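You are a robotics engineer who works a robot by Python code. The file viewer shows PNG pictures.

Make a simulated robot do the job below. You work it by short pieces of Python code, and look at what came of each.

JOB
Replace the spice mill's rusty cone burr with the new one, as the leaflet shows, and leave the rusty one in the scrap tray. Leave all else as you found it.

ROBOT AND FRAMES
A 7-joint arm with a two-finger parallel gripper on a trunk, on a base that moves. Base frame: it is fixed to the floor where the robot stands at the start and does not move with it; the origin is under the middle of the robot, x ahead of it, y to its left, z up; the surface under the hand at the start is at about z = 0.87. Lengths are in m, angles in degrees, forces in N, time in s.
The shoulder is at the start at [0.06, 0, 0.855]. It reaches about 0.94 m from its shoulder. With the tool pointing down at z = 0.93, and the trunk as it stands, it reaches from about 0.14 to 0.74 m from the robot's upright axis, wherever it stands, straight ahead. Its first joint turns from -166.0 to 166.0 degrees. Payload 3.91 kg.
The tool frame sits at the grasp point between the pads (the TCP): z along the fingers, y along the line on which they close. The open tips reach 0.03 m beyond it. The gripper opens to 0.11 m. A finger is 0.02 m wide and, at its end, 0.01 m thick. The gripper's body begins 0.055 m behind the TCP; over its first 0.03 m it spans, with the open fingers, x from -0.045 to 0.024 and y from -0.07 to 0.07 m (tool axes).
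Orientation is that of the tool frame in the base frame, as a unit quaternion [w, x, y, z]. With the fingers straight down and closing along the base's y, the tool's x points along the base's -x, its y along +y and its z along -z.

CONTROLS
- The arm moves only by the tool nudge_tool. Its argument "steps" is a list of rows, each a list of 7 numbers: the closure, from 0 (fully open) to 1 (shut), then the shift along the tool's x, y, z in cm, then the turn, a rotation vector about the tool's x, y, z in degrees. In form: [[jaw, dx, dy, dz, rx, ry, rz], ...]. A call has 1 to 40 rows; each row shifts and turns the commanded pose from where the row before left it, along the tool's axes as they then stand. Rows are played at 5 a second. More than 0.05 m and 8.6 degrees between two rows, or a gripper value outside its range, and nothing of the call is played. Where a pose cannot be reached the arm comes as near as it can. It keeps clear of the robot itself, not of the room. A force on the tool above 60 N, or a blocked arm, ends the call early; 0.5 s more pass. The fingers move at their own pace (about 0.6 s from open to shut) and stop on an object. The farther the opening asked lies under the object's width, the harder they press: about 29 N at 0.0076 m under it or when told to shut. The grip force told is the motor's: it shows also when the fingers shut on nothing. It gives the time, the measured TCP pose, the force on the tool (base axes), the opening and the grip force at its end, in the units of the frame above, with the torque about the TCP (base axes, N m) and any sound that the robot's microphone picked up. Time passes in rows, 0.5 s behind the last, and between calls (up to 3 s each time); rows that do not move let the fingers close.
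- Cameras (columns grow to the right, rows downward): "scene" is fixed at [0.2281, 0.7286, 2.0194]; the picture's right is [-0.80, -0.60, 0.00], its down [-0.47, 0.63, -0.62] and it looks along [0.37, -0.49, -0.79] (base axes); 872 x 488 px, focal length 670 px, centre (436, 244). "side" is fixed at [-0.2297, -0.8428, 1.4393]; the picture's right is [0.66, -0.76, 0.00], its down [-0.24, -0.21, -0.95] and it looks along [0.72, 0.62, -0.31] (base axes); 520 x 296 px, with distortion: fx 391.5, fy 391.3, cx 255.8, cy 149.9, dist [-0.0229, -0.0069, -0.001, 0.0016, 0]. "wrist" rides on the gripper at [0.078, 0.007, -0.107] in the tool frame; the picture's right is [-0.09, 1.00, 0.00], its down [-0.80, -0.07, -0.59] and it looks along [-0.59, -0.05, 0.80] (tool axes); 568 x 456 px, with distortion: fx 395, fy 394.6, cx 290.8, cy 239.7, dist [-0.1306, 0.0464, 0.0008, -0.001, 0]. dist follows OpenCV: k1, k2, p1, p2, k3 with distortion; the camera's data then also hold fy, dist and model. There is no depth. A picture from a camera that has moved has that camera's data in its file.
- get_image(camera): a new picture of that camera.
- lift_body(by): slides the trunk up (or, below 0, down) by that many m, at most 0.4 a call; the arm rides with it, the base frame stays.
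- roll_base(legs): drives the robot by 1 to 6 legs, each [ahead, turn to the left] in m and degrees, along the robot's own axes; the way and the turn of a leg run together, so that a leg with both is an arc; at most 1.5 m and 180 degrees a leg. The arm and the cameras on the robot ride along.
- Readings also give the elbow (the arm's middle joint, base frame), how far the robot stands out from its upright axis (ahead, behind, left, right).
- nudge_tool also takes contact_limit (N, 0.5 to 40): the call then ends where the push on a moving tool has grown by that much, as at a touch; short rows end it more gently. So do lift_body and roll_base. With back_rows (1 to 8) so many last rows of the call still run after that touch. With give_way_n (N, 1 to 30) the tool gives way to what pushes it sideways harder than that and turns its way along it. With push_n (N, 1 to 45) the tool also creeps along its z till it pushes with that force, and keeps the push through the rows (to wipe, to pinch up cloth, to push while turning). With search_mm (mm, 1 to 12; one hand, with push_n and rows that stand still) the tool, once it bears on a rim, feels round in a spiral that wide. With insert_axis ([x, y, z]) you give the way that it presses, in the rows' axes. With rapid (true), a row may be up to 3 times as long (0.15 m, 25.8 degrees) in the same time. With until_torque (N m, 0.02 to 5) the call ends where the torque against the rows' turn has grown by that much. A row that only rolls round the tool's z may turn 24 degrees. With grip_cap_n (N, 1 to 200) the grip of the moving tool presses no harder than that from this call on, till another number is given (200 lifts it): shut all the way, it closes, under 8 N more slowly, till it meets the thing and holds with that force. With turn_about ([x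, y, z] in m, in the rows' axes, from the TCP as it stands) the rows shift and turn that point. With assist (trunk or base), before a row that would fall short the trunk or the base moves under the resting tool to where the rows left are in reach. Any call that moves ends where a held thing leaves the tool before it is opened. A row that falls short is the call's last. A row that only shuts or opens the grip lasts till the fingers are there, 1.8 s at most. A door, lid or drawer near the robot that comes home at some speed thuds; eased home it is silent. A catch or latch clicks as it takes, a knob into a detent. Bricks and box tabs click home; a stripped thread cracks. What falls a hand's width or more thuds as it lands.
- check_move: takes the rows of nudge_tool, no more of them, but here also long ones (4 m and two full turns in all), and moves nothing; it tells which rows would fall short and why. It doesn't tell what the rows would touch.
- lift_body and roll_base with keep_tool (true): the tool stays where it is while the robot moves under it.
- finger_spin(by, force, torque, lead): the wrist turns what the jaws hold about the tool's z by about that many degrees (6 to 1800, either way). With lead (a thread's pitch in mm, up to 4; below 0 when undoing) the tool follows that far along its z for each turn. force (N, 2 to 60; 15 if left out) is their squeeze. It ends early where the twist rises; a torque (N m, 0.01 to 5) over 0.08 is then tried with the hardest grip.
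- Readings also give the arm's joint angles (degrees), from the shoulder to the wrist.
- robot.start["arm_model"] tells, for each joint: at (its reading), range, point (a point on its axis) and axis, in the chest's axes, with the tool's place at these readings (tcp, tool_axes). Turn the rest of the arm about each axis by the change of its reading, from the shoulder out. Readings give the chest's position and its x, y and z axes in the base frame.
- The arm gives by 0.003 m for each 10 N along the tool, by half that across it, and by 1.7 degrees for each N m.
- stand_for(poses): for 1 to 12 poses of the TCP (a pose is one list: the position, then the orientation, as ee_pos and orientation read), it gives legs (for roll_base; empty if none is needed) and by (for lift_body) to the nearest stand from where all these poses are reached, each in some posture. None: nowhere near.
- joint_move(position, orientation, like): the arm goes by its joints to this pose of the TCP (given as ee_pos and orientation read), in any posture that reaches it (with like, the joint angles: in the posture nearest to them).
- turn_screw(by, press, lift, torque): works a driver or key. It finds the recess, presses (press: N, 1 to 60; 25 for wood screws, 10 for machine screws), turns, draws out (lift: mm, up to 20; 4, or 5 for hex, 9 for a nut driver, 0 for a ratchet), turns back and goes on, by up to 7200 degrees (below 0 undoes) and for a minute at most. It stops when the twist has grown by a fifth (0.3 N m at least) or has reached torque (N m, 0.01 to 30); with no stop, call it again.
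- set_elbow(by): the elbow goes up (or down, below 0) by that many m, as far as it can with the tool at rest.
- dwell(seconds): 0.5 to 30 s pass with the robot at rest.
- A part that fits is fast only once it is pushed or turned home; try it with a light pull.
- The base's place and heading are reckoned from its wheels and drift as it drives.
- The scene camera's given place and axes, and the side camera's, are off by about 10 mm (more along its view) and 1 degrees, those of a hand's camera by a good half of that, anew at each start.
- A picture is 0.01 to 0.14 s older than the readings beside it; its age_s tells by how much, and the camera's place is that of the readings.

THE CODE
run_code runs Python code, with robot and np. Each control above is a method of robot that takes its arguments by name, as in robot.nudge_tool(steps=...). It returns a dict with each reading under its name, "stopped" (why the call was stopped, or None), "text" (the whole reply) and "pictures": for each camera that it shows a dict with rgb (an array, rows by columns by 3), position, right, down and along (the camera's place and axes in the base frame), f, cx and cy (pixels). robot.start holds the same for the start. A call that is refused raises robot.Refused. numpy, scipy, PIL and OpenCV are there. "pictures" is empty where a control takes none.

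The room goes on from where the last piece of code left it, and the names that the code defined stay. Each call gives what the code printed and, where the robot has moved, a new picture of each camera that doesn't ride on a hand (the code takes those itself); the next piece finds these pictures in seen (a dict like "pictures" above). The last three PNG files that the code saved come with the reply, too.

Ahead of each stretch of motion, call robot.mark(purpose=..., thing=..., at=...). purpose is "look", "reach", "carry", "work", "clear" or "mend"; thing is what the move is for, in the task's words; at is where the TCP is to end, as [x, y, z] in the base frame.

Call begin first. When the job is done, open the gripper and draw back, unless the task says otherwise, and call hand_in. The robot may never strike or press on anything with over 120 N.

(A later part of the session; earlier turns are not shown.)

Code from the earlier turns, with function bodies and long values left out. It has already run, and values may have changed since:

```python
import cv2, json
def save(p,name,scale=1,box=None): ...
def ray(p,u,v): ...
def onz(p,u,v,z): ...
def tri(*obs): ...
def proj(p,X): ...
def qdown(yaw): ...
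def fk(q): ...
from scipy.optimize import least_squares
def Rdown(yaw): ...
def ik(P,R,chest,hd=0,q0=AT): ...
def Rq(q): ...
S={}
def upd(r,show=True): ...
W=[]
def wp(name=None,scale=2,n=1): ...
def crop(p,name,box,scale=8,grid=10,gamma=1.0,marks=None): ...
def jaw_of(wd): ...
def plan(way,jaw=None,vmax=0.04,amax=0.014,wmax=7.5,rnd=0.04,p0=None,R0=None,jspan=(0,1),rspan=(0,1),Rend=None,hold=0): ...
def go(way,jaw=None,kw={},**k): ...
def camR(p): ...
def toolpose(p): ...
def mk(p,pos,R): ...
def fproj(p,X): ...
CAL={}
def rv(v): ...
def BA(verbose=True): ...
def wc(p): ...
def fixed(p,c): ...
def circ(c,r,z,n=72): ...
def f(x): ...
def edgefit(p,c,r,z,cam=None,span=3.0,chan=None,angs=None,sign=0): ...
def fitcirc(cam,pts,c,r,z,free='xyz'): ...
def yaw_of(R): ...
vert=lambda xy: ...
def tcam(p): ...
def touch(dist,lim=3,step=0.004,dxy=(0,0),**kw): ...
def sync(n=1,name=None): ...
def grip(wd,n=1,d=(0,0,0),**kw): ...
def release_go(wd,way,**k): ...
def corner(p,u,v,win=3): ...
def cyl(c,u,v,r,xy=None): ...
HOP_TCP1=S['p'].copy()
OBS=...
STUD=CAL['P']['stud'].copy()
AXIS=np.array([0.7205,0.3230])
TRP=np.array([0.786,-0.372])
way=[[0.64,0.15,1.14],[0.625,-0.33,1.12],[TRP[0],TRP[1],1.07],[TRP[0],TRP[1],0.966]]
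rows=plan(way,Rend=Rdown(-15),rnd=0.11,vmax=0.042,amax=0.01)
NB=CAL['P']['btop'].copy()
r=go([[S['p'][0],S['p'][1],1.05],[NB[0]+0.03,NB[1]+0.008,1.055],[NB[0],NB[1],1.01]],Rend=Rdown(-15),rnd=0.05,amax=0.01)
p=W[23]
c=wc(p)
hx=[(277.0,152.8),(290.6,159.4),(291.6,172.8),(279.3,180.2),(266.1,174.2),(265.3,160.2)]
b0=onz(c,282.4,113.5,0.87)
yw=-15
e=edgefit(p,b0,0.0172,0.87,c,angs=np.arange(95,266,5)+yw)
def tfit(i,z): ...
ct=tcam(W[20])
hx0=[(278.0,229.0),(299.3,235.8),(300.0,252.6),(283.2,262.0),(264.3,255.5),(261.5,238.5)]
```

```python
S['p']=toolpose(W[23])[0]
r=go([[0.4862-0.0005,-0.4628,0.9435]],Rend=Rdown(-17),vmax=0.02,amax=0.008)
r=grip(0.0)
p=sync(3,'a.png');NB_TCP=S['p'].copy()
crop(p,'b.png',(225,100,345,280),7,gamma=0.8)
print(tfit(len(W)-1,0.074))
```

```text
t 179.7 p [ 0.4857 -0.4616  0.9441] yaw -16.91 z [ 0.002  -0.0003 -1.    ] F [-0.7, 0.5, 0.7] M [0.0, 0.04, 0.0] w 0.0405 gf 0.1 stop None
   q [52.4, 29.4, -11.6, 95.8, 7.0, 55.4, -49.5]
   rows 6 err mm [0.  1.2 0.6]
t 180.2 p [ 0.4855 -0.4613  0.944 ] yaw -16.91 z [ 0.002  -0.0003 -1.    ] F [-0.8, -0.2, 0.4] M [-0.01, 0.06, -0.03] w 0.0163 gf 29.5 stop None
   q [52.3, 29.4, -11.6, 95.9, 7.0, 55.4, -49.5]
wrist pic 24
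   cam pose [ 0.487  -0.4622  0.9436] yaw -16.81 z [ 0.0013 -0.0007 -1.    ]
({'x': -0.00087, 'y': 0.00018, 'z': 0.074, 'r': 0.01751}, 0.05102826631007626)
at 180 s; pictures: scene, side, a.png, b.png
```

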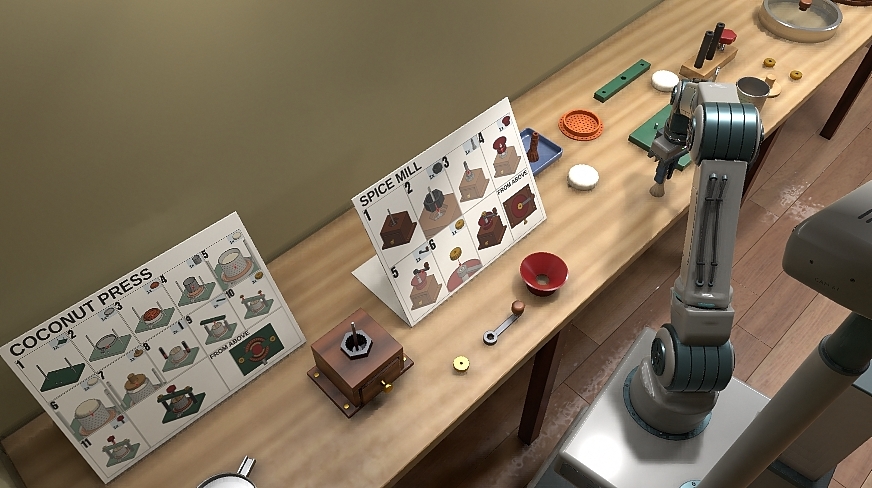

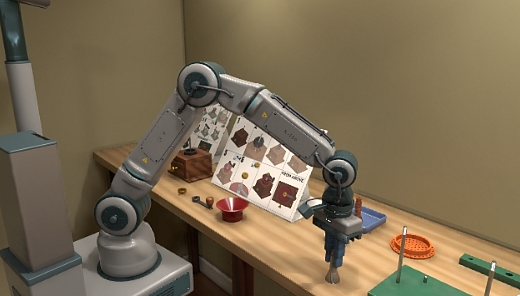

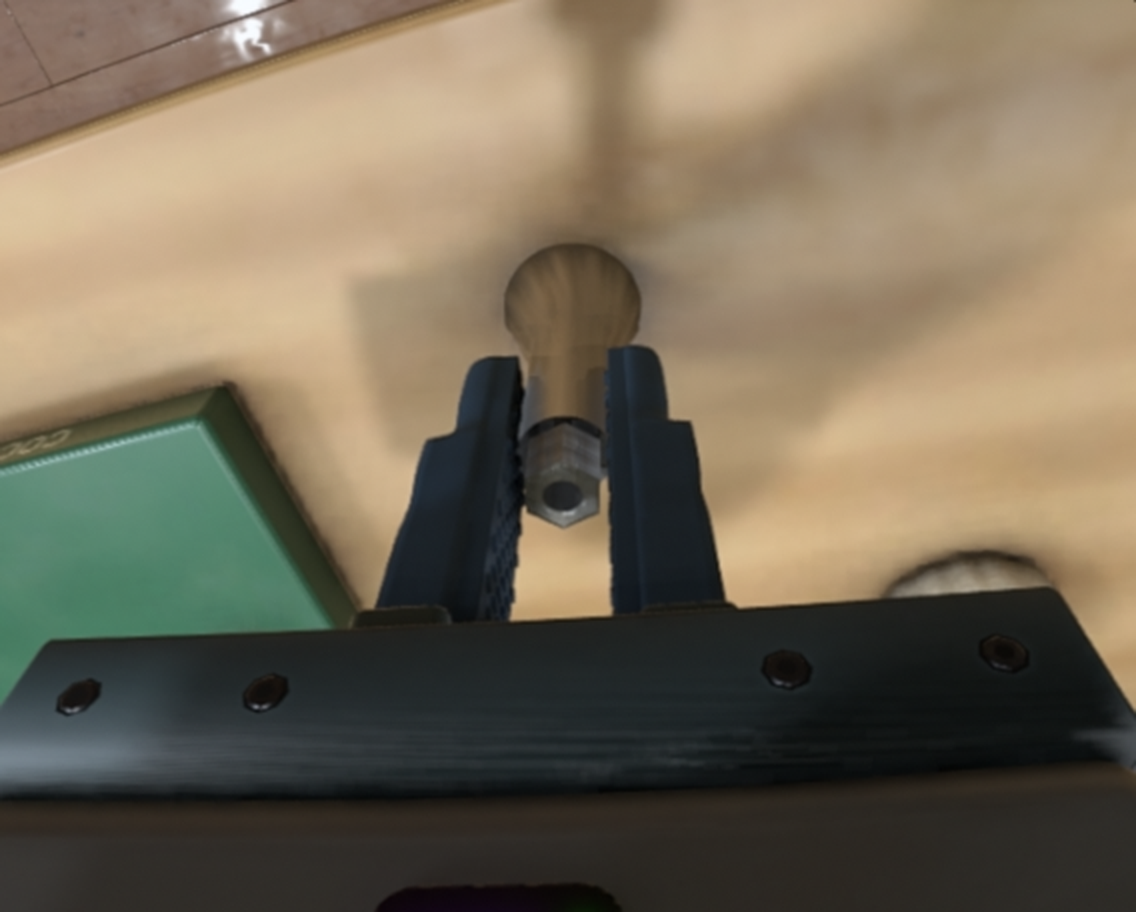

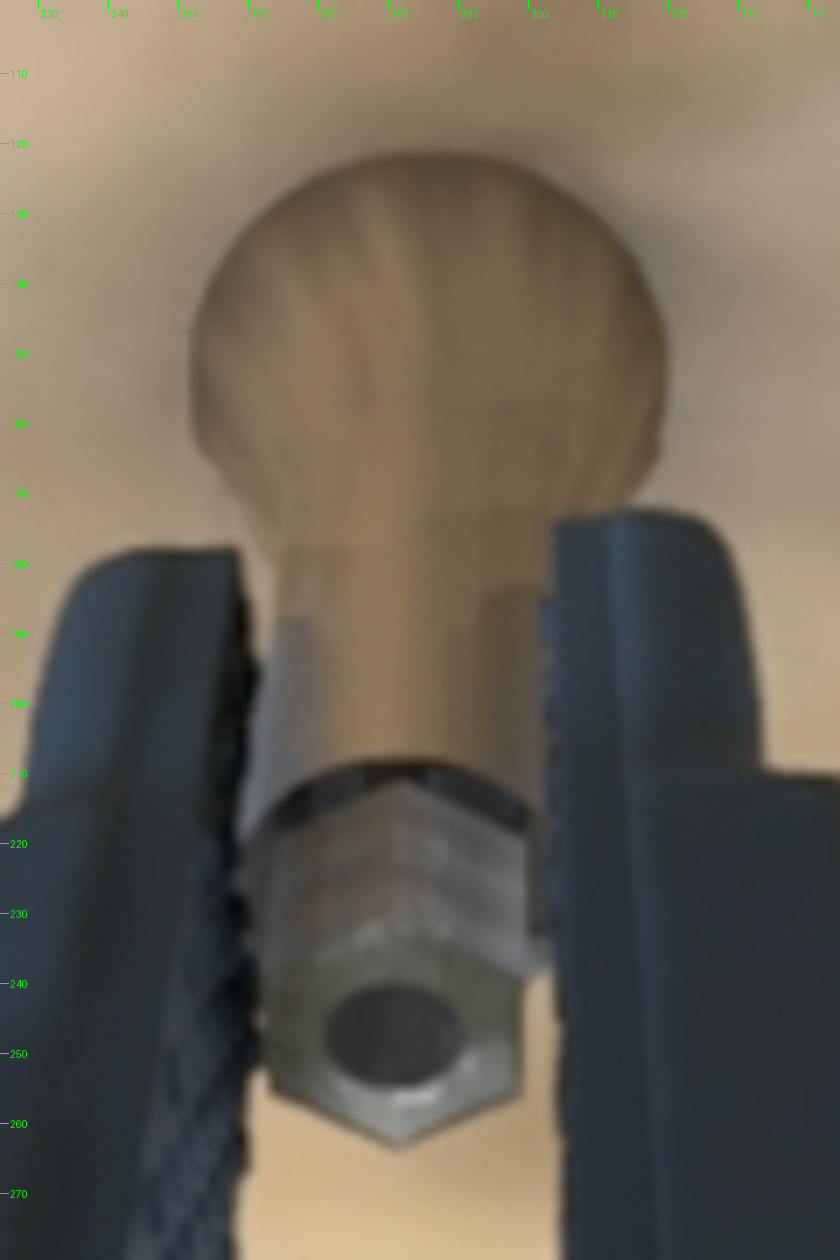

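```python
ct=tcam(W[24]);hx1=[(298.8,255.3),(281.3,263.8),(263.0,255.6),(299.4,238.8)]
cen=onz(ct,280.8,247.3,-0.004);print('top centre',cen)
H=np.array([onz(ct,u,v,-0.004) for u,v in hx1]);d=H-cen;a=(np.degrees(np.arctan2(d[:,1],d[:,0]))+30)%60-30;print(a,np.linalg.norm(d,axis=1))
# a tool-frame angle a (about tool z, pointing down) is base angle yaw - a
YN=-7.5+float(a[:3].mean());print('yaw for placing',YN)
robot.mark(purpose='carry',thing='new cone burr',at=[0.7205,0.323,1.018])
way=[[S['p'][0],S['p'][1],1.10],[0.60,0.0,1.16],[AXIS[0]-0.001,AXIS[1],1.17],[AXIS[0]-0.001,AXIS[1],1.1185]]
k=dict(Rend=Rdown(YN),rnd=0.1,vmax=0.042,amax=0.008,rspan=(0.1,0.8))
rows=plan(way,**k);print(len(rows),robot.check_move(steps=rows)['text'])
r=go(way,**k)
p=sync(4,'a.png')
crop(p,'b.png',(225,50,345,190),9,gamma=0.7,marks=fproj(wc(p),[STUD,[STUD[0],STUD[1],0.944]]))
print(tfit(len(W)-1,0.074))
```

```text
top centre [-0.0007 -0.0001 -0.004 ]
[4.284  4.6004 4.5767 5.073 ] [0.0072 0.0074 0.0073 0.0074]
yaw for placing -3.012962943972539
29 every row is in reach
t 186.3 p [0.7229 0.3218 1.1193] yaw -3.21 z [-0.004   0.0001 -1.    ] F [1.0, -0.3, -1.3] M [0.0, -0.03, 0.05] w 0.0164 gf 28.6 stop None
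   q [-18.3, 35.3, 28.2, 59.4, -15.8, 88.9, 45.5]
   rows 29 err mm [ 3.4 -1.2  0.8]
wrist pic 25
   cam pose [0.7231 0.3209 1.1182] yaw -3.17 z [-0.0052 -0.0026 -1.    ]
({'x': -0.00055, 'y': 0.00013, 'z': 0.074, 'r': 0.01734}, 0.0945825141162801)
at 186 s; pictures: scene, side, a.png, b.png
```

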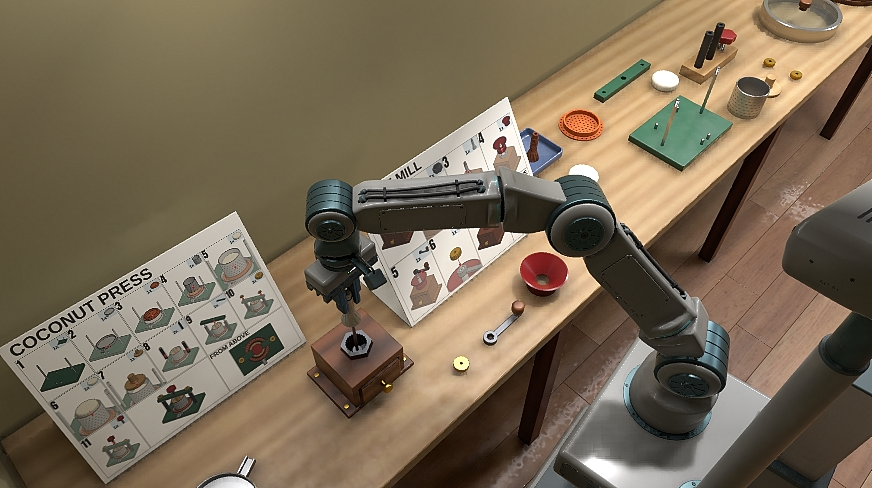

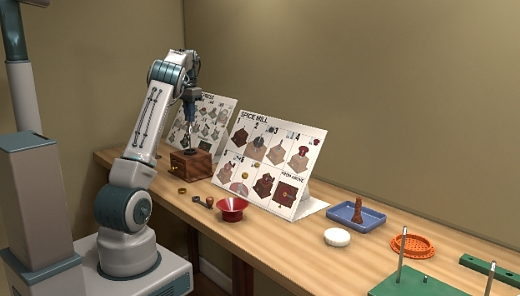

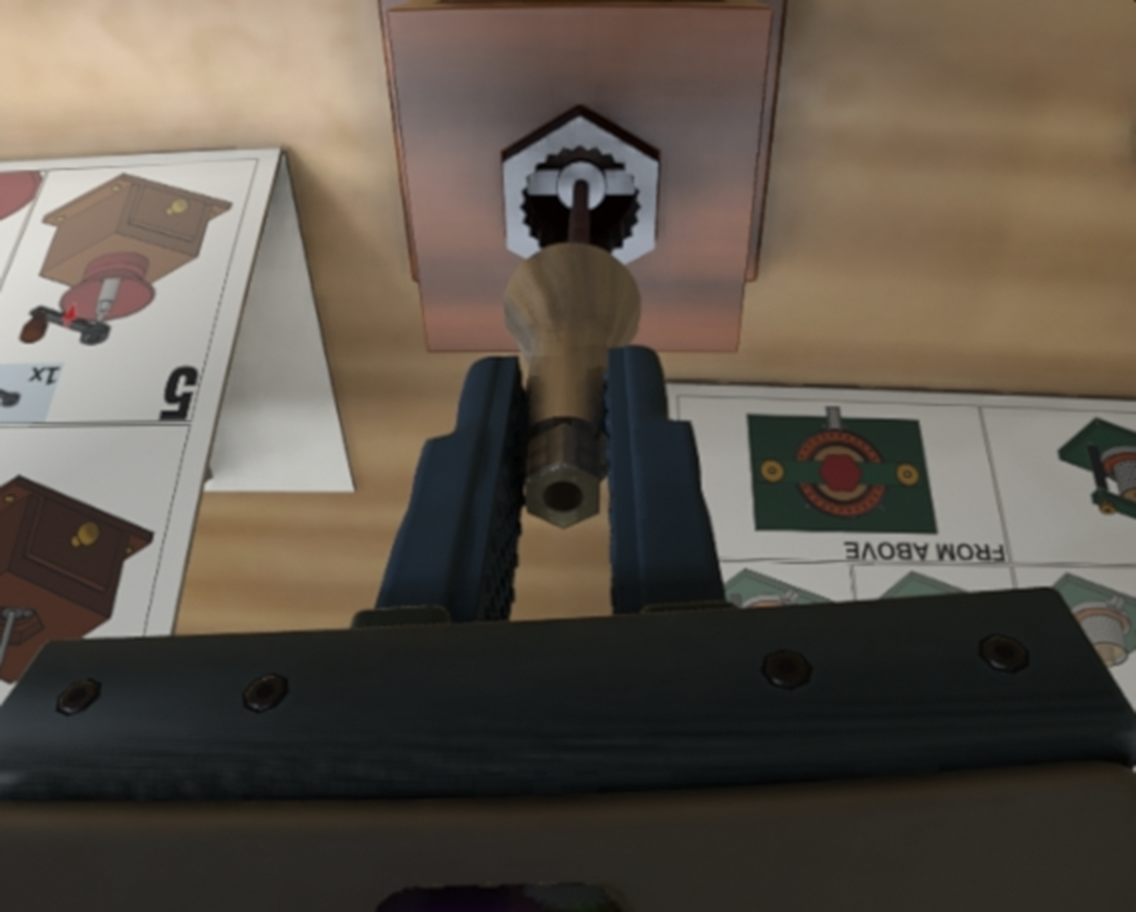

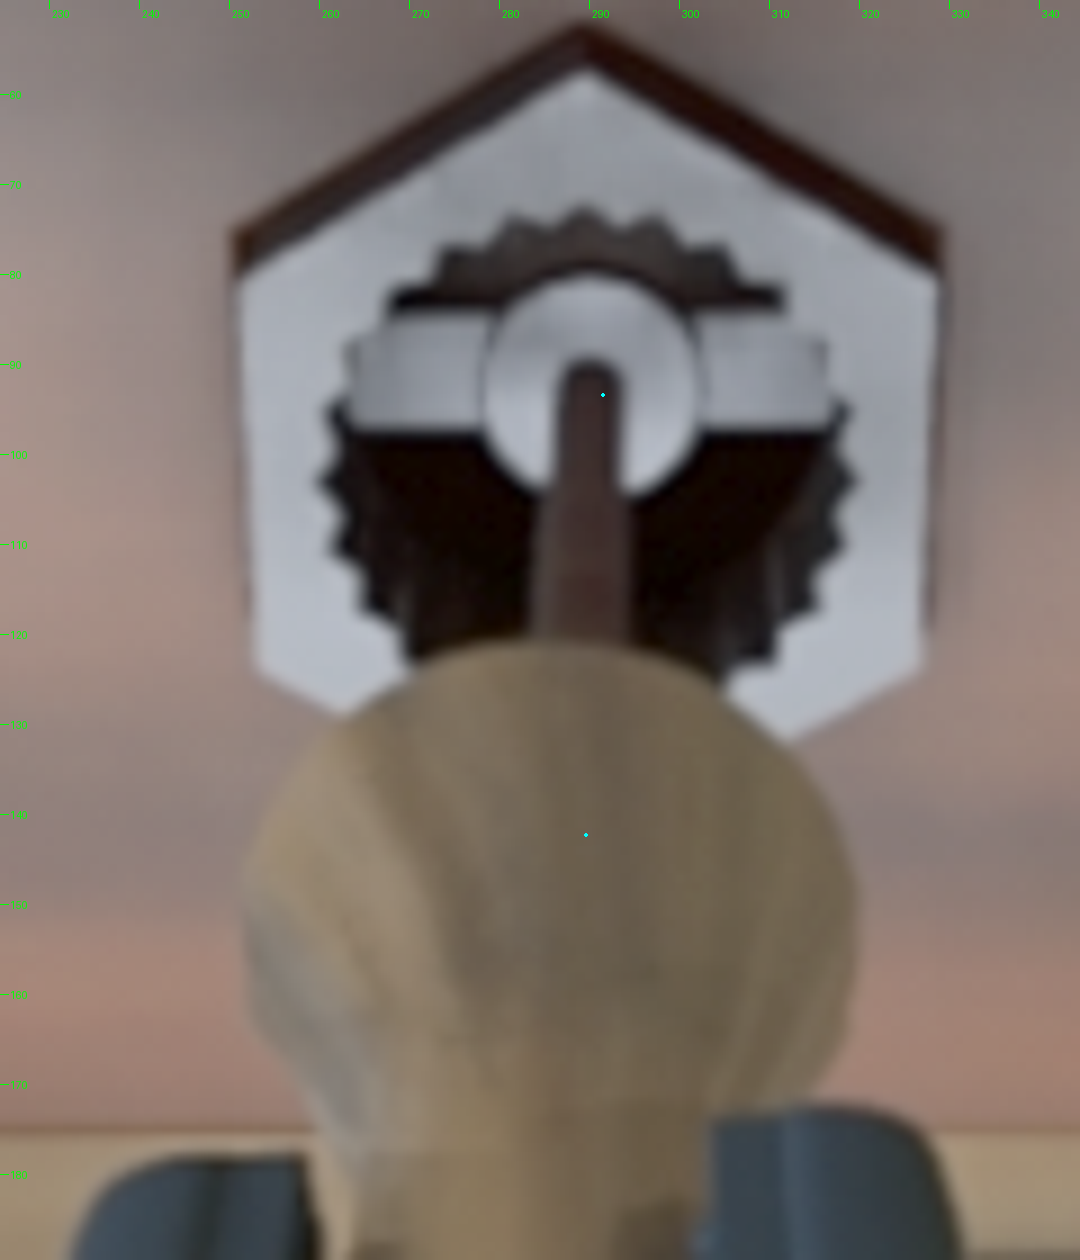

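```python
from scipy.ndimage import map_coordinates
def lineedge(p,a,b,t0=0.12,t1=0.88,span=2.5,n=24,mode='grad'):
    im=p['rgb'].astype(float);a=np.array(a,float);b=np.array(b,float);d=(b-a)/np.linalg.norm(b-a);nr=np.array([d[1],-d[0]]);out=[]
    for t in np.linspace(t0,t1,n):
        s=np.arange(-span,span+.01,0.1);pts=a+(b-a)*t+s[:,None]*nr
        pr=np.stack([map_coordinates(im[...,k],[pts[:,1],pts[:,0]],order=3,mode='nearest') for k in range(3)],1)
        g=np.linalg.norm(np.gradient(pr,axis=0),axis=1);k=g.argmax()
        if 0<k<len(s)-1: out.append(pts[k])
    out=np.array(out,np.float32);vx,vy,x0,y0=cv2.fitLine(out,cv2.DIST_HUBER,0.3,0.01,0.01).ravel()
    return np.cross([x0,y0,1],[x0+vx,y0+vy,1])
def hexmodel(z=0.970,R=0.029,a0=-7.85):
    a=np.radians(a0+180+60*np.arange(6));return np.stack([AXIS[0]+R*np.cos(a),AXIS[1]+R*np.sin(a),np.full(6,z)],1)
def ringcorners(i,shift=(0,0),edges=None):
    p=W[i];uv=fproj(wc(i),hexmodel())+shift;L={}
    # corner 0 faces the robot; 1,2 go toward -y ; 5,4 toward +y
    for (a,b,t0,t1) in edges or [(0,1,.12,.88),(0,5,.12,.88),(1,2,.12,.88),(5,4,.12,.88),(2,3,.06,.25),(4,3,.06,.25)]:
        L[(a,b)]=lineedge(p,uv[a],uv[b],t0,t1)
    res={}
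    for k in range(6):
        ls=[l for e,l in L.items() if k in e]
        if len(ls)==2 and k!=3:
            x=np.cross(*ls);res[k]=x[:2]/x[2]
    return res,uv
for i,sh,ed in [(18,(0,0),None),(19,(0,0),[(0,1,.12,.88),(0,5,.12,.88),(1,2,.08,.55),(5,4,.08,.7)]),(20,(1.5,0),None),(25,(-1.4,-0.6),None)]:
    res,uv=ringcorners(i,sh,ed);print(i,{k:(v.round(2),(v-uv[k]).round(1)) for k,v in res.items()})
    OBS+=[('H%d'%k,i,v[0],v[1],.2 if k in (0,1,5) else .3) for k,v in res.items()]
crop(W[20],'a.png',(175,0,400,190),6,gamma=0.7)
crop(W[25],'b.png',(175,0,400,190),6,gamma=0.7)
```

```text
18 {0: (array([285.25,  70.35]), array([ 0.1, -0.1])), 1: (array([245.38,  98.95]), array([ 0.5, -0.5])), 2: (array([251.79, 145.05]), array([ 0. , -0.1])), 4: (array([331.86, 139.09]), array([-0.5,  0. ])), 5: (array([330.91,  92.38]), array([0.2, 0. ]))}
19 {0: (array([276.41, 112.03]), array([-0.6,  1.9])), 1: (array([222.97, 148.76]), array([0.3, 1.2])), 5: (array([337.16, 139.97]), array([-1.8,  0.9]))}
20 {0: (array([282.54,  59.79]), array([-1.2,  0. ])), 1: (array([247.66,  84.8 ]), array([-0.7, -0.4])), 2: (array([252.97, 127.12]), array([-0.9,  0.9])), 4: (array([323.78, 121.  ]), array([-1.1, -0.1])), 5: (array([321.89,  79.04]), array([-1.5, -0.3]))}
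25 {0: (array([289.41,  57.35]), array([ 0.3, -0.8])), 1: (array([251.12,  80.64]), array([ 0.7, -1. ])), 2: (array([253.17, 124.23]), array([ 0.3, -0.3])), 4: (array([326.28, 124.01]), array([-0.2, -0.4])), 5: (array([328.57,  80.61]), array([ 0.3, -0.8]))}
at 186 s; pictures: a.png, b.png
```

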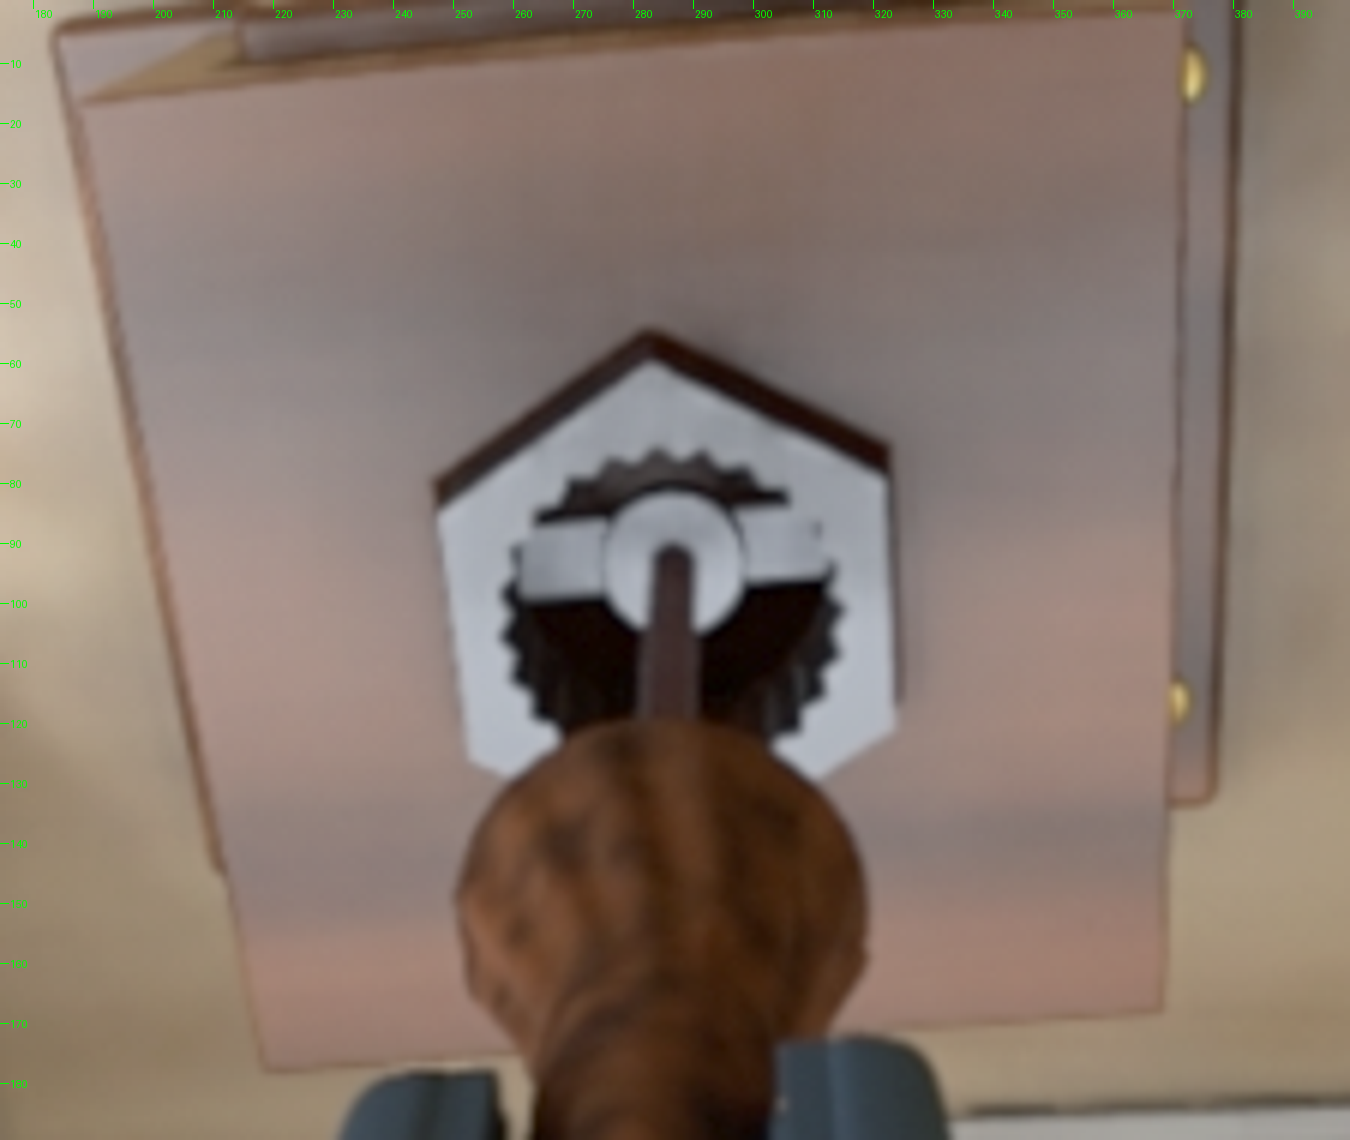

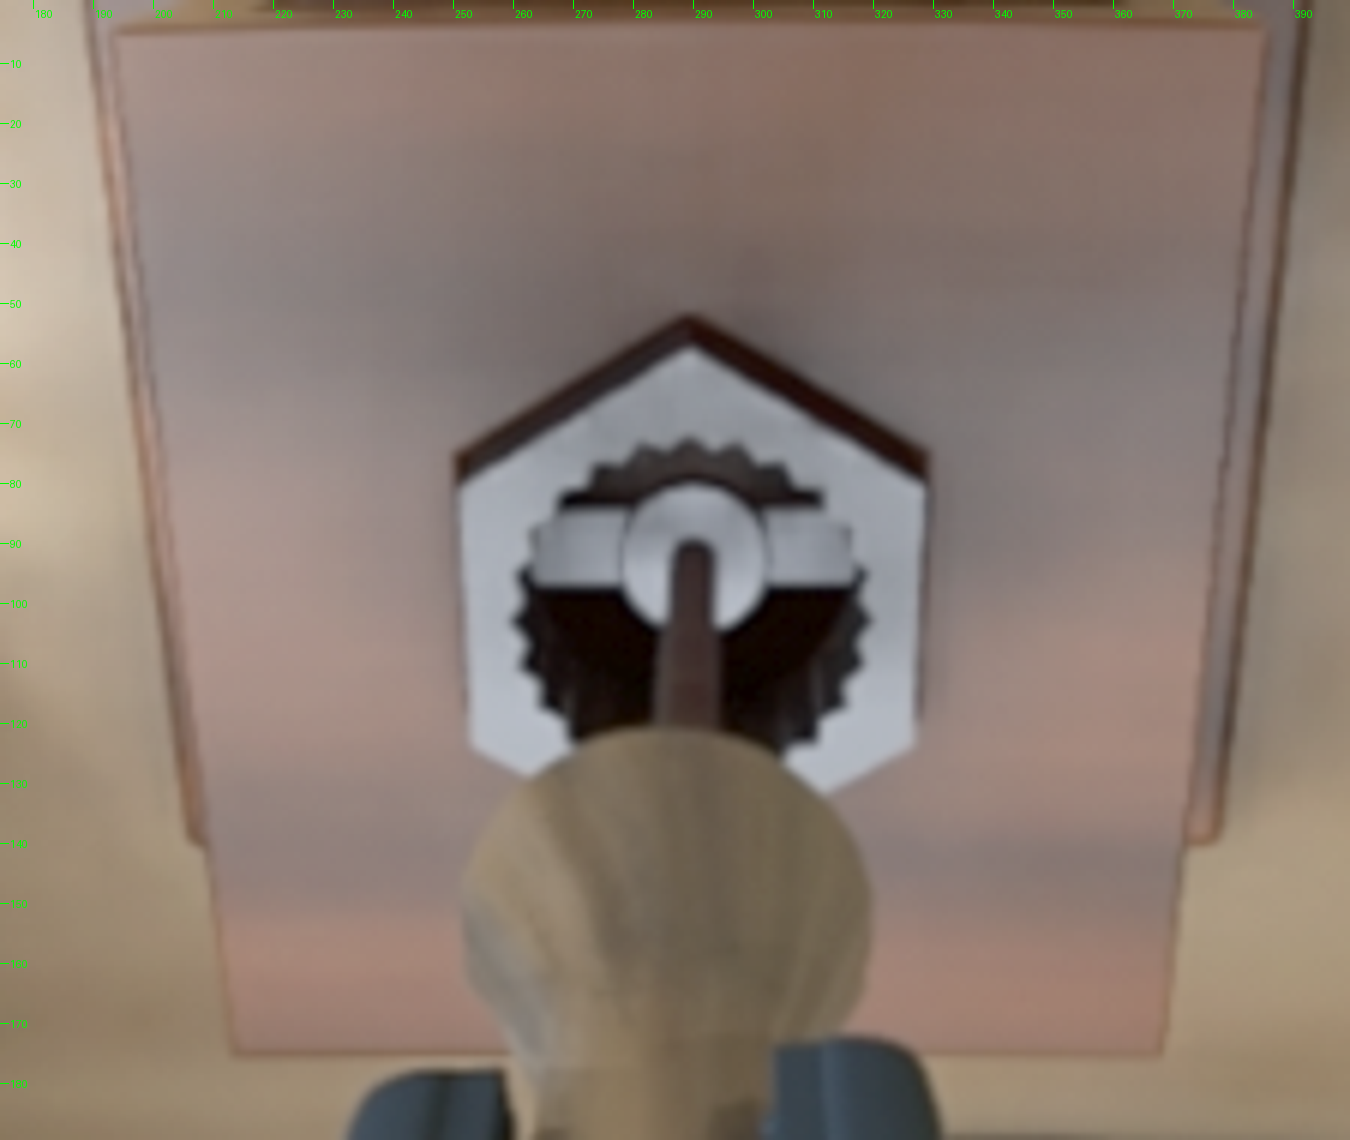

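```python
OBS+=[('A',20,187.6,16.3,.5),('C',20,218.3,178.0,.5),('D',20,368.4,167.9,.5),('BL',20,142.6,85.5,.8),
('A',25,193.2,5.2,.5),('B',25,385.4,4.3,.5),('C',25,213.2,175.1,.5),('D',25,368.4,175.0,.5),('BL',25,139.7,74.3,.8),
('stud',19,278.3,270.6,.4),('A',19,128.3,45.6,.6),('B',19,417.8,19.8,.6),('C',19,189.6,264.5,.7),('D',19,398.8,252.2,.7)]
BA();STUD=CAL['P']['stud'].copy()
def toolof(c):
    ct=CAL['C']['tool'];Rt=camR(c)@camR(ct).T;return c['position']-Rt@ct['position'],Rt
print(np.mean([CAL['P']['H%d'%k] for k in (1,2,4,5)],0))
for i in (19,20,25):
    t,R=toolof(wc(i));b=tfit(20 if i<25 else 25,0.074)[0];B=t+R@np.array([b['x'],b['y'],0.074]);print(i,t,R[:,2],'bottom',B,'off mm',(B-STUD)*1000)
```

```text
cost 51.557861289588516 n 343
wrist [ 4.016   4.853  -5.6036] [ 0.0308 -0.4638 -0.3056] +- [0.423  0.2338 0.6844] [0.0894 0.0707 0.0776]
sc [-8.7785 -0.7159  4.1463] [ 0.9288 -0.6677 -0.8406]
sd [-3.2645 13.3544  6.6772] [0.446  0.5863 0.1181]
finger [-0.5154  1.0934  0.0533]
pose 0 [-0.1063 -0.1705 -0.086 ] [-0.0176  0.0181 -0.0077]
pose 1 [0.1929 0.4    0.1682] [ 0.0329 -0.0184 -0.0089]
pose 2 [-0.1697  0.1967 -0.423 ] [0.0462 0.0302 0.0092]
pose 3 [ 0.5039  0.4391 -0.195 ] [-0.0103 -0.0285  0.0033]
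pose 4 [ 0.5201 -0.3387  0.2641] [-0.0145 -0.0167  0.0068]
pose 5 [ 0.0681  0.4257 -0.4946] [ 0.0185  0.0028 -0.0031]
pose 7 [-1.5009  0.1142  0.1693] [ 0.0096  0.0325 -0.0097]
pose 9 [-0.5159  0.0235 -0.3003] [0.0029 0.007  0.0027]
pose 14 [ 0.3394 -0.3873  0.0112] [-0.0109 -0.0138  0.0023]
pose 15 [-0.2031 -0.9997 -0.0586] [-0.009   0.0035 -0.0089]
pose 18 [ 0.4327 -0.6838  0.0836] [-0.0316  0.0005  0.0171]
pose 19 [-0.9467  0.4826  0.9623] [ 0.0065  0.0055 -0.0089]
pose 20 [-0.0404 -0.2621  0.0064] [-0.008   0.0009 -0.021 ]
pose 25 [0.7973 0.4712 0.0556] [ 0.0214 -0.0267  0.0237]
A [0.6535 0.2721 0.958 ] [0.2911 0.2528 0.772 ]
B [0.6696 0.3898 0.958 ] [0.2734 0.3029 0.7744]
BL [0.7025 0.1908 0.8763] [0.3595 0.4777 1.1489]
BR [ 0.646  -0.225   0.8763] [1.1489 1.303  1.1802]
C [0.7711 0.2559 0.9581] [0.2875 0.2978 0.7724]
D [0.7875 0.374  0.958 ] [0.3517 0.3025 0.7839]
H0 [0.6917 0.3269 0.9702] [0.3959 0.2244 1.5487]
H1 [0.7023 0.3005 0.971 ] [0.3752 0.2904 1.2667]
H2 [0.7338 0.295  0.9642] [1.7448 0.9112 4.822 ]
H4 [0.7396 0.3456 0.9667] [1.8786 0.2502 4.8925]
H5 [0.7098 0.3497 0.9688] [0.4476 0.2182 1.3969]
S1 [0.6666 0.2584 0.8819] [0.6717 0.5403 1.6657]
S2 [0.7553 0.2461 0.8819] [0.8841 0.5997 1.6724]
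TL [0.8507 0.1703 1.1361] [1.4366 0.7476 1.6305]
TR [ 0.7935 -0.2444  1.1361] [1.6504 1.9019 1.6368]
btop [ 0.4858 -0.4574  0.9507] [2.2709 2.8267 2.5063]
nut [0.7204 0.3229 1.04  ] [0.3363 0.2271 0.8732]
rod1 [ 0.5434 -0.5898  1.034 ] [2.7109 3.1323 2.5619]
rod2 [ 0.519  -0.7636  1.034 ] [3.1351 3.6556 2.6363]
stud [0.7207 0.323  1.0362] [0.2272 0.2044 0.6733]
fing res [-0.1985  0.1465  0.2552  0.0381 -0.2461  0.32   -0.2509 -0.1561 -0.1866
 -0.1681 -0.2127 -0.1377  0.0345 -0.1644  0.097   0.0299  0.3499  0.016
  0.1333  0.4309]
[0.7213 0.3227 0.9677]
19 [0.7213 0.3233 1.0184] [ 0.0006  0.0029 -1.    ] bottom [0.7212 0.3234 0.9444] off mm [  0.5157   0.3554 -91.8365]
20 [0.7205 0.323  1.1273] [ 0.0008  0.0062 -1.    ] bottom [0.7203 0.3233 1.0533] off mm [-0.3248  0.2723 17.0584]
25 [0.7239 0.3214 1.1183] [-0.0048 -0.0023 -1.    ] bottom [0.7241 0.3213 1.0443] off mm [ 3.4459 -1.6925  8.0764]
at 186 s; pictures: none, as the robot has not moved
```

```python
def locate(i,extra=(),ring=True):
    """pose of the tool from ring-burr corners (and extra point observations), with the readings as a prior"""
    p=W[i];t0,R0=toolpose(p);t0=0.6*t0+0.4*p['tp'];ct=CAL['C']['tool'];obs=list(extra)
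    if ring:
        sh=np.zeros(2)
        for it in range(2):
            res,uv=ringcorners(i,sh);sh=sh+np.mean([v-uv[k] for k,v in res.items()],0)
        obs+=[(CAL['P']['H%d'%k],v[0],v[1],.2) for k,v in res.items()]
    def cam(x): R=rv(x[3:])@R0;return mk(p,t0+x[:3]+R@ct['position'],R@camR(ct))
    def f(x): c=cam(x);return np.r_[np.ravel([(fproj(c,X)[0]-[u,v])/s for X,u,v,s in obs]),x[:3]/0.0006,x[3:]/0.001]
    s=least_squares(f,np.zeros(6),x_scale=0.001);c=cam(s.x);CAL['C'][i]=c;t,R=toolof(c);S['p'],S['R']=t,R
    print('   located',t,'z',R[:,2],'yaw %.2f'%yaw_of(R),'res',np.abs(s.fun[:-6]).max().round(1));return t,R
BOT=np.array([-0.0007,0.00015,0.074])
t,R=toolof(wc(25));S['p'],S['R']=t,R
Rt=Rdown(YN);tg=np.array([STUD[0],STUD[1],STUD[2]+0.003])-Rt@BOT
r=go([tg],Rend=Rt,vmax=0.003,amax=0.003,hold=1)
p=sync(3)
t,R=locate(len(W)-1);print('off mm',(t+R@BOT-STUD)*1000)
crop(p,'b.png',(225,50,345,190),7,gamma=0.7,marks=fproj(wc(len(W)-1),[STUD,[STUD[0],STUD[1],0.944]]))
```

```text
t 187.5 p [0.7193 0.3241 1.1132] yaw -3.09 z [ 0.0021  0.0019 -1.    ] F [-0.7, 0.5, -2.2] M [0.0, -0.04, -0.01] w 0.0164 gf 28.7 stop None
   q [-18.2, 34.4, 28.3, 61.8, -15.5, 86.9, 46.1]
   rows 5 err mm [-0.6545  1.1802 -0.0046]
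wrist pic 26
   cam pose [0.7175 0.3233 1.113 ] yaw -3.10 z [ 0.0024  0.0028 -1.    ]
Traceback (most recent call last):
  File "code41", line 19, in <module>
    t,R=locate(len(W)-1);print('off mm',(t+R@BOT-STUD)*1000)
        ~~~~~~^^^^^^^^^^
  File "code41", line 8, in locate
    res,uv=ringcorners(i,sh);sh=sh+np.mean([v-uv[k] for k,v in res.items()],0)
           ~~~~~~~~~~~^^^^^^
  File "code39", line 18, in ringcorners
    L[(a,b)]=lineedge(p,uv[a],uv[b],t0,t1)
             ~~~~~~~~^^^^^^^^^^^^^^^^^^^^^
  File "code39", line 10, in lineedge
    out=np.array(out,np.float32);vx,vy,x0,y0=cv2.fitLine(out,cv2.DIST_HUBER,0.3,0.01,0.01).ravel()
                                             ~~~~~~~~~~~^^^^^^^^^^^^^^^^^^^^^^^^^^^^^^^^^^
cv2.error: OpenCV(4.12.0) /io/opencv/modules/imgproc/src/linefit.cpp:618: error: (-215:Assertion failed) npoints2 >= 0 || npoints3 >= 0 in function 'fitLine'
at 188 s; pictures: scene, side
```

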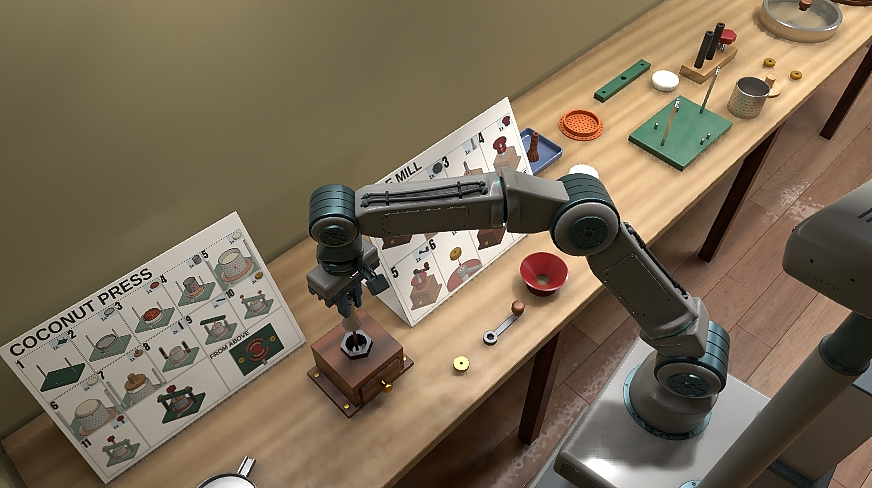

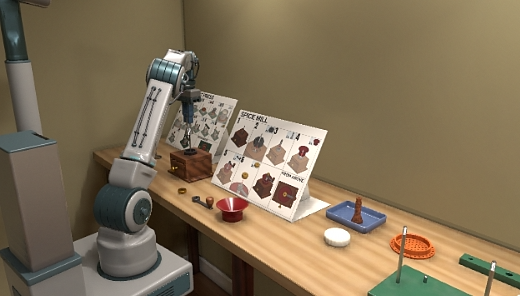

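```python
def coarse(i,ref=25):
    a=fproj(wc(ref),[[AXIS[0],AXIS[1],0.97]])[0];b=fproj(wc(i),[[AXIS[0],AXIS[1],0.97]])[0]
    u,v=np.round(a).astype(int);T=W[ref]['rgb'][v-48:v+12,u-44:u+44]
    m=cv2.matchTemplate(W[i]['rgb'],T,cv2.TM_CCOEFF_NORMED);y,x=np.unravel_index(m.argmax(),m.shape)
    return np.array([x+44,y+48])+(a-[u,v])-b
def locate(i,extra=(),ring=True):
    p=W[i];t0,R0=toolpose(p);t0=0.6*t0+0.4*p['tp'];ct=CAL['C']['tool'];obs=list(extra)
    if ring:
        sh=coarse(i)
        for it in range(2):
            res,uv=ringcorners(i,sh);sh=sh+np.mean([v-uv[k] for k,v in res.items()],0)
        obs+=[(CAL['P']['H%d'%k],v[0],v[1],.2) for k,v in res.items()]
    def cam(x): R=rv(x[3:])@R0;return mk(p,t0+x[:3]+R@ct['position'],R@camR(ct))
    def f(x): c=cam(x);return np.r_[np.ravel([(fproj(c,X)[0]-[u,v])/s for X,u,v,s in obs]),x[:3]/0.0006,x[3:]/0.001]
    s=least_squares(f,np.zeros(6),x_scale=0.001);c=cam(s.x);CAL['C'][i]=c;t,R=toolof(c);S['p'],S['R']=t,R
    print('   located',t,'z',R[:,2],'yaw %.2f'%yaw_of(R),'res',np.abs(s.fun[:-6]).max().round(1));return t,R
print(coarse(26))
t,R=locate(26);print('off mm',(t+R@BOT-STUD)*1000)
crop(W[26],'b.png',(225,50,345,190),7,gamma=0.7,marks=fproj(wc(26),[STUD,[STUD[0],STUD[1],0.944],[STUD[0],STUD[1],0.99],*hexmodel()]))
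```

```text
[-1.1404 -2.9944]
   located [0.719  0.324  1.1132] z [ 0.0028  0.0029 -1.    ] yaw -3.16 res 1.8
off mm [-0.7161  1.2569  3.0059]
at 188 s; pictures: b.png
```

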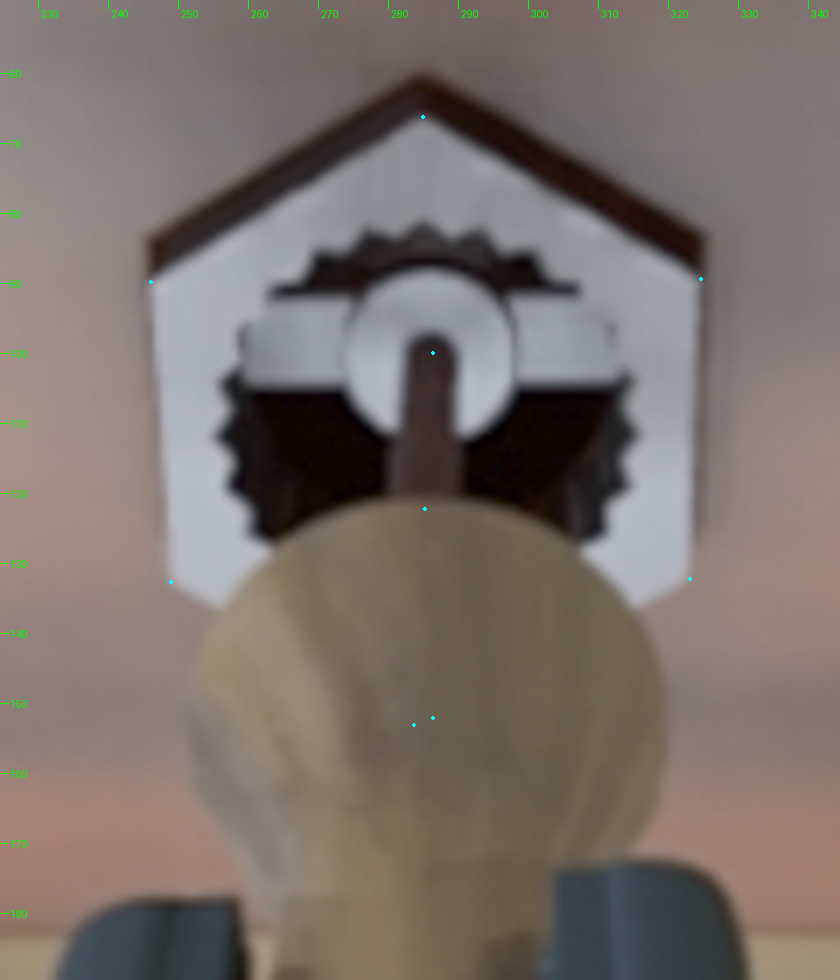

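```python
def rows_from(deltas,R=None):
    R=S['R'] if R is None else R
    return [[S['jaw']]+list(map(float,R.T@np.array(d)*100))+[0,0,0] for d in deltas]
D=[(0.0007,-0.0011,-0.001)]+[(0,0,-0.0015)]*4+[(0,0,-0.003)]*2+[(0,0,-0.005)]*15+[(0,0,-0.0025)]*4
print(sum(d[2] for d in D))
robot.mark(purpose='carry',thing='new cone burr',at=[0.72,0.323,1.018])
r=upd(robot.nudge_tool(steps=rows_from(D),contact_limit=6));print(r['text'])
p=sync(3,'a.png')
```

```text
-0.098
t 193.5 p [0.7188 0.324  1.0207] yaw -3.09 z [ 0.004  -0.0001 -1.    ] F [0.0, -0.6, 0.3] M [-0.06, 0.01, -0.02] w 0.0164 gf 28.6 stop stopped in row 26: the force on the tool changed by as much as was asked; the commanded pose now lies on the row's line, as far along as the tool got
   q [-17.3, 36.1, 26.7, 74.4, -16.1, 72.9, 47.4]
t: 193.5
ee_pos: [0.7188, 0.324, 1.0207]
orientation: [0.002, 0.027, 1.0, 0.0]
contact_force: [0.0, -0.6, 0.3]
moment: [-0.06, 0.01, -0.02]
gripper_width: 0.0164
gripper_force: 28.6
joint angles: [-17.3, 36.1, 26.7, 74.4, -16.1, 72.9, 47.4]
elbow: [0.4627, 0.0888, 1.2923]
joints allow a turn about the tool's z of: [140.0, -240.0]
trunk travel left (down, up): [-0.45, 0.16]
robot x, y, heading: [0.166, -0.0031, -0.1]
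stands out: [0.605, 0.25, 0.382, 0.258]
chest position: [0.1697, -0.0002, 1.0047]
chest axes: [[1.0, 0.0007, 0.0], [-0.0007, 1.0, -0.0001], [0.0, 0.0001, 1.0]]
stopped in row 26: the force on the tool changed by as much as was asked; the commanded pose now lies on the row's line, as far along as the tool got
wrist pic 27
   cam pose [0.7189 0.3221 1.0198] yaw -3.18 z [ 0.0039  0.0013 -1.    ]
at 193 s; pictures: scene, side, a.png
```

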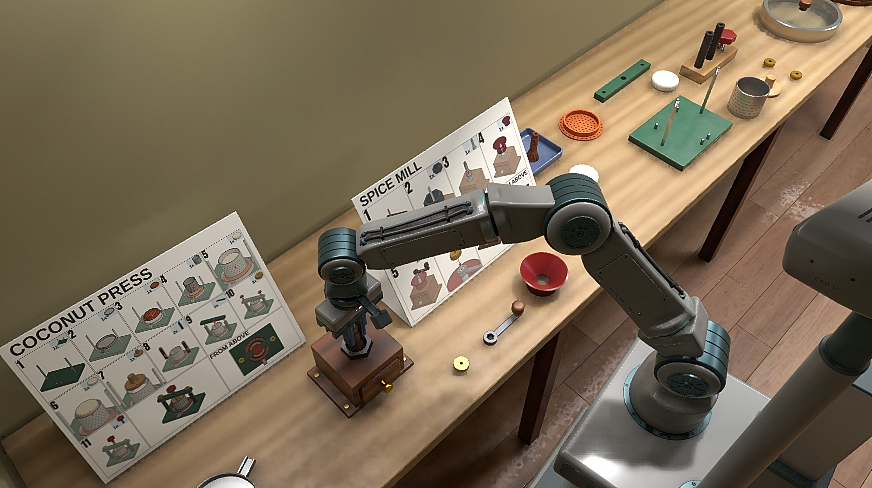

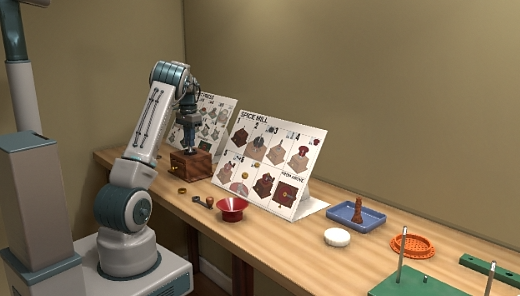

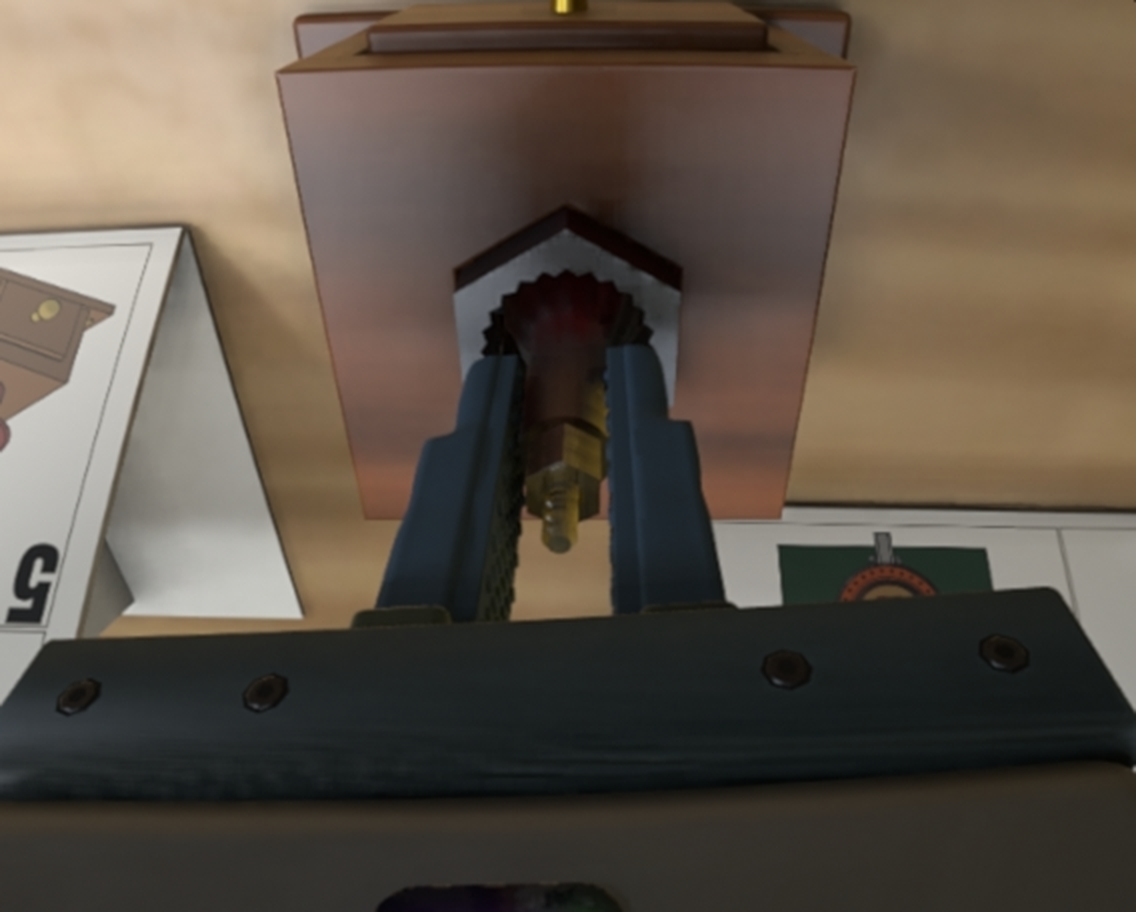

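```python
robot.mark(purpose='clear',thing='new cone burr',at=[0.72,0.323,1.10])
pp,RR=S['p'].copy(),S['R'].copy()
r=grip(0.04);S['p'],S['R']=pp,RR
p=wp(None,2,3);crop(p,'b.png',(215,120,355,300),7,gamma=0.6);IB=len(W)-1
robot.mark(purpose='reach',thing='hopper',at=[float(a) for a in HOP_TCP1])
way=[[pp[0],pp[1],1.14],[HOP_TCP1[0],HOP_TCP1[1],1.08],[HOP_TCP1[0],HOP_TCP1[1],0.97]]
r=go(way,jaw=0.0,jspan=(0.25,1),Rend=Rdown(82.4),rspan=(0.1,0.85),rnd=0.07,amax=0.01)
p=sync(3,'a.png')
e=edgefit(p,HOP_TCP1,0.05,0.9155,wc(p),span=6);print(fitcirc(wc(p),e,HOP_TCP1,0.05,0.9155,'xyz'),fitcirc(wc(p),e,HOP_TCP1,0.05,0.915,'xy'))
```

```text
t 194.0 p [0.7188 0.3243 1.0205] yaw -3.09 z [ 0.004  -0.0001 -1.    ] F [0.9, -0.1, 0.3] M [-0.02, 0.02, 0.05] w 0.0403 gf 0.1 stop None
   q [-17.4, 36.1, 26.7, 74.4, -16.1, 72.9, 47.4]
wrist pic 28
t 198.3 p [ 0.5567 -0.064   0.9697] yaw 82.21 z [ 0.0002  0.0028 -1.    ] F [0.0, 0.1, 0.2] M [0.01, -0.02, 0.0] w 0.1102 gf 0.1 stop None
   q [25.6, 1.9, 14.7, 130.6, -0.4, 47.6, -92.9]
   rows 20 err mm [ 0.1255  0.881  -0.3   ]
wrist pic 29
   cam pose [ 0.5568 -0.0648  0.9683] yaw 82.36 z [-0.0001  0.0045 -1.    ]
({'x': 0.55658, 'y': -0.06464, 'z': 0.91364, 'r': 0.05}, 0.05377525768464689) ({'x': 0.55639, 'y': -0.06534, 'z': 0.915, 'r': 0.05}, 0.40818606144894104)
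at 198 s; pictures: scene, side, b.png, a.png
```

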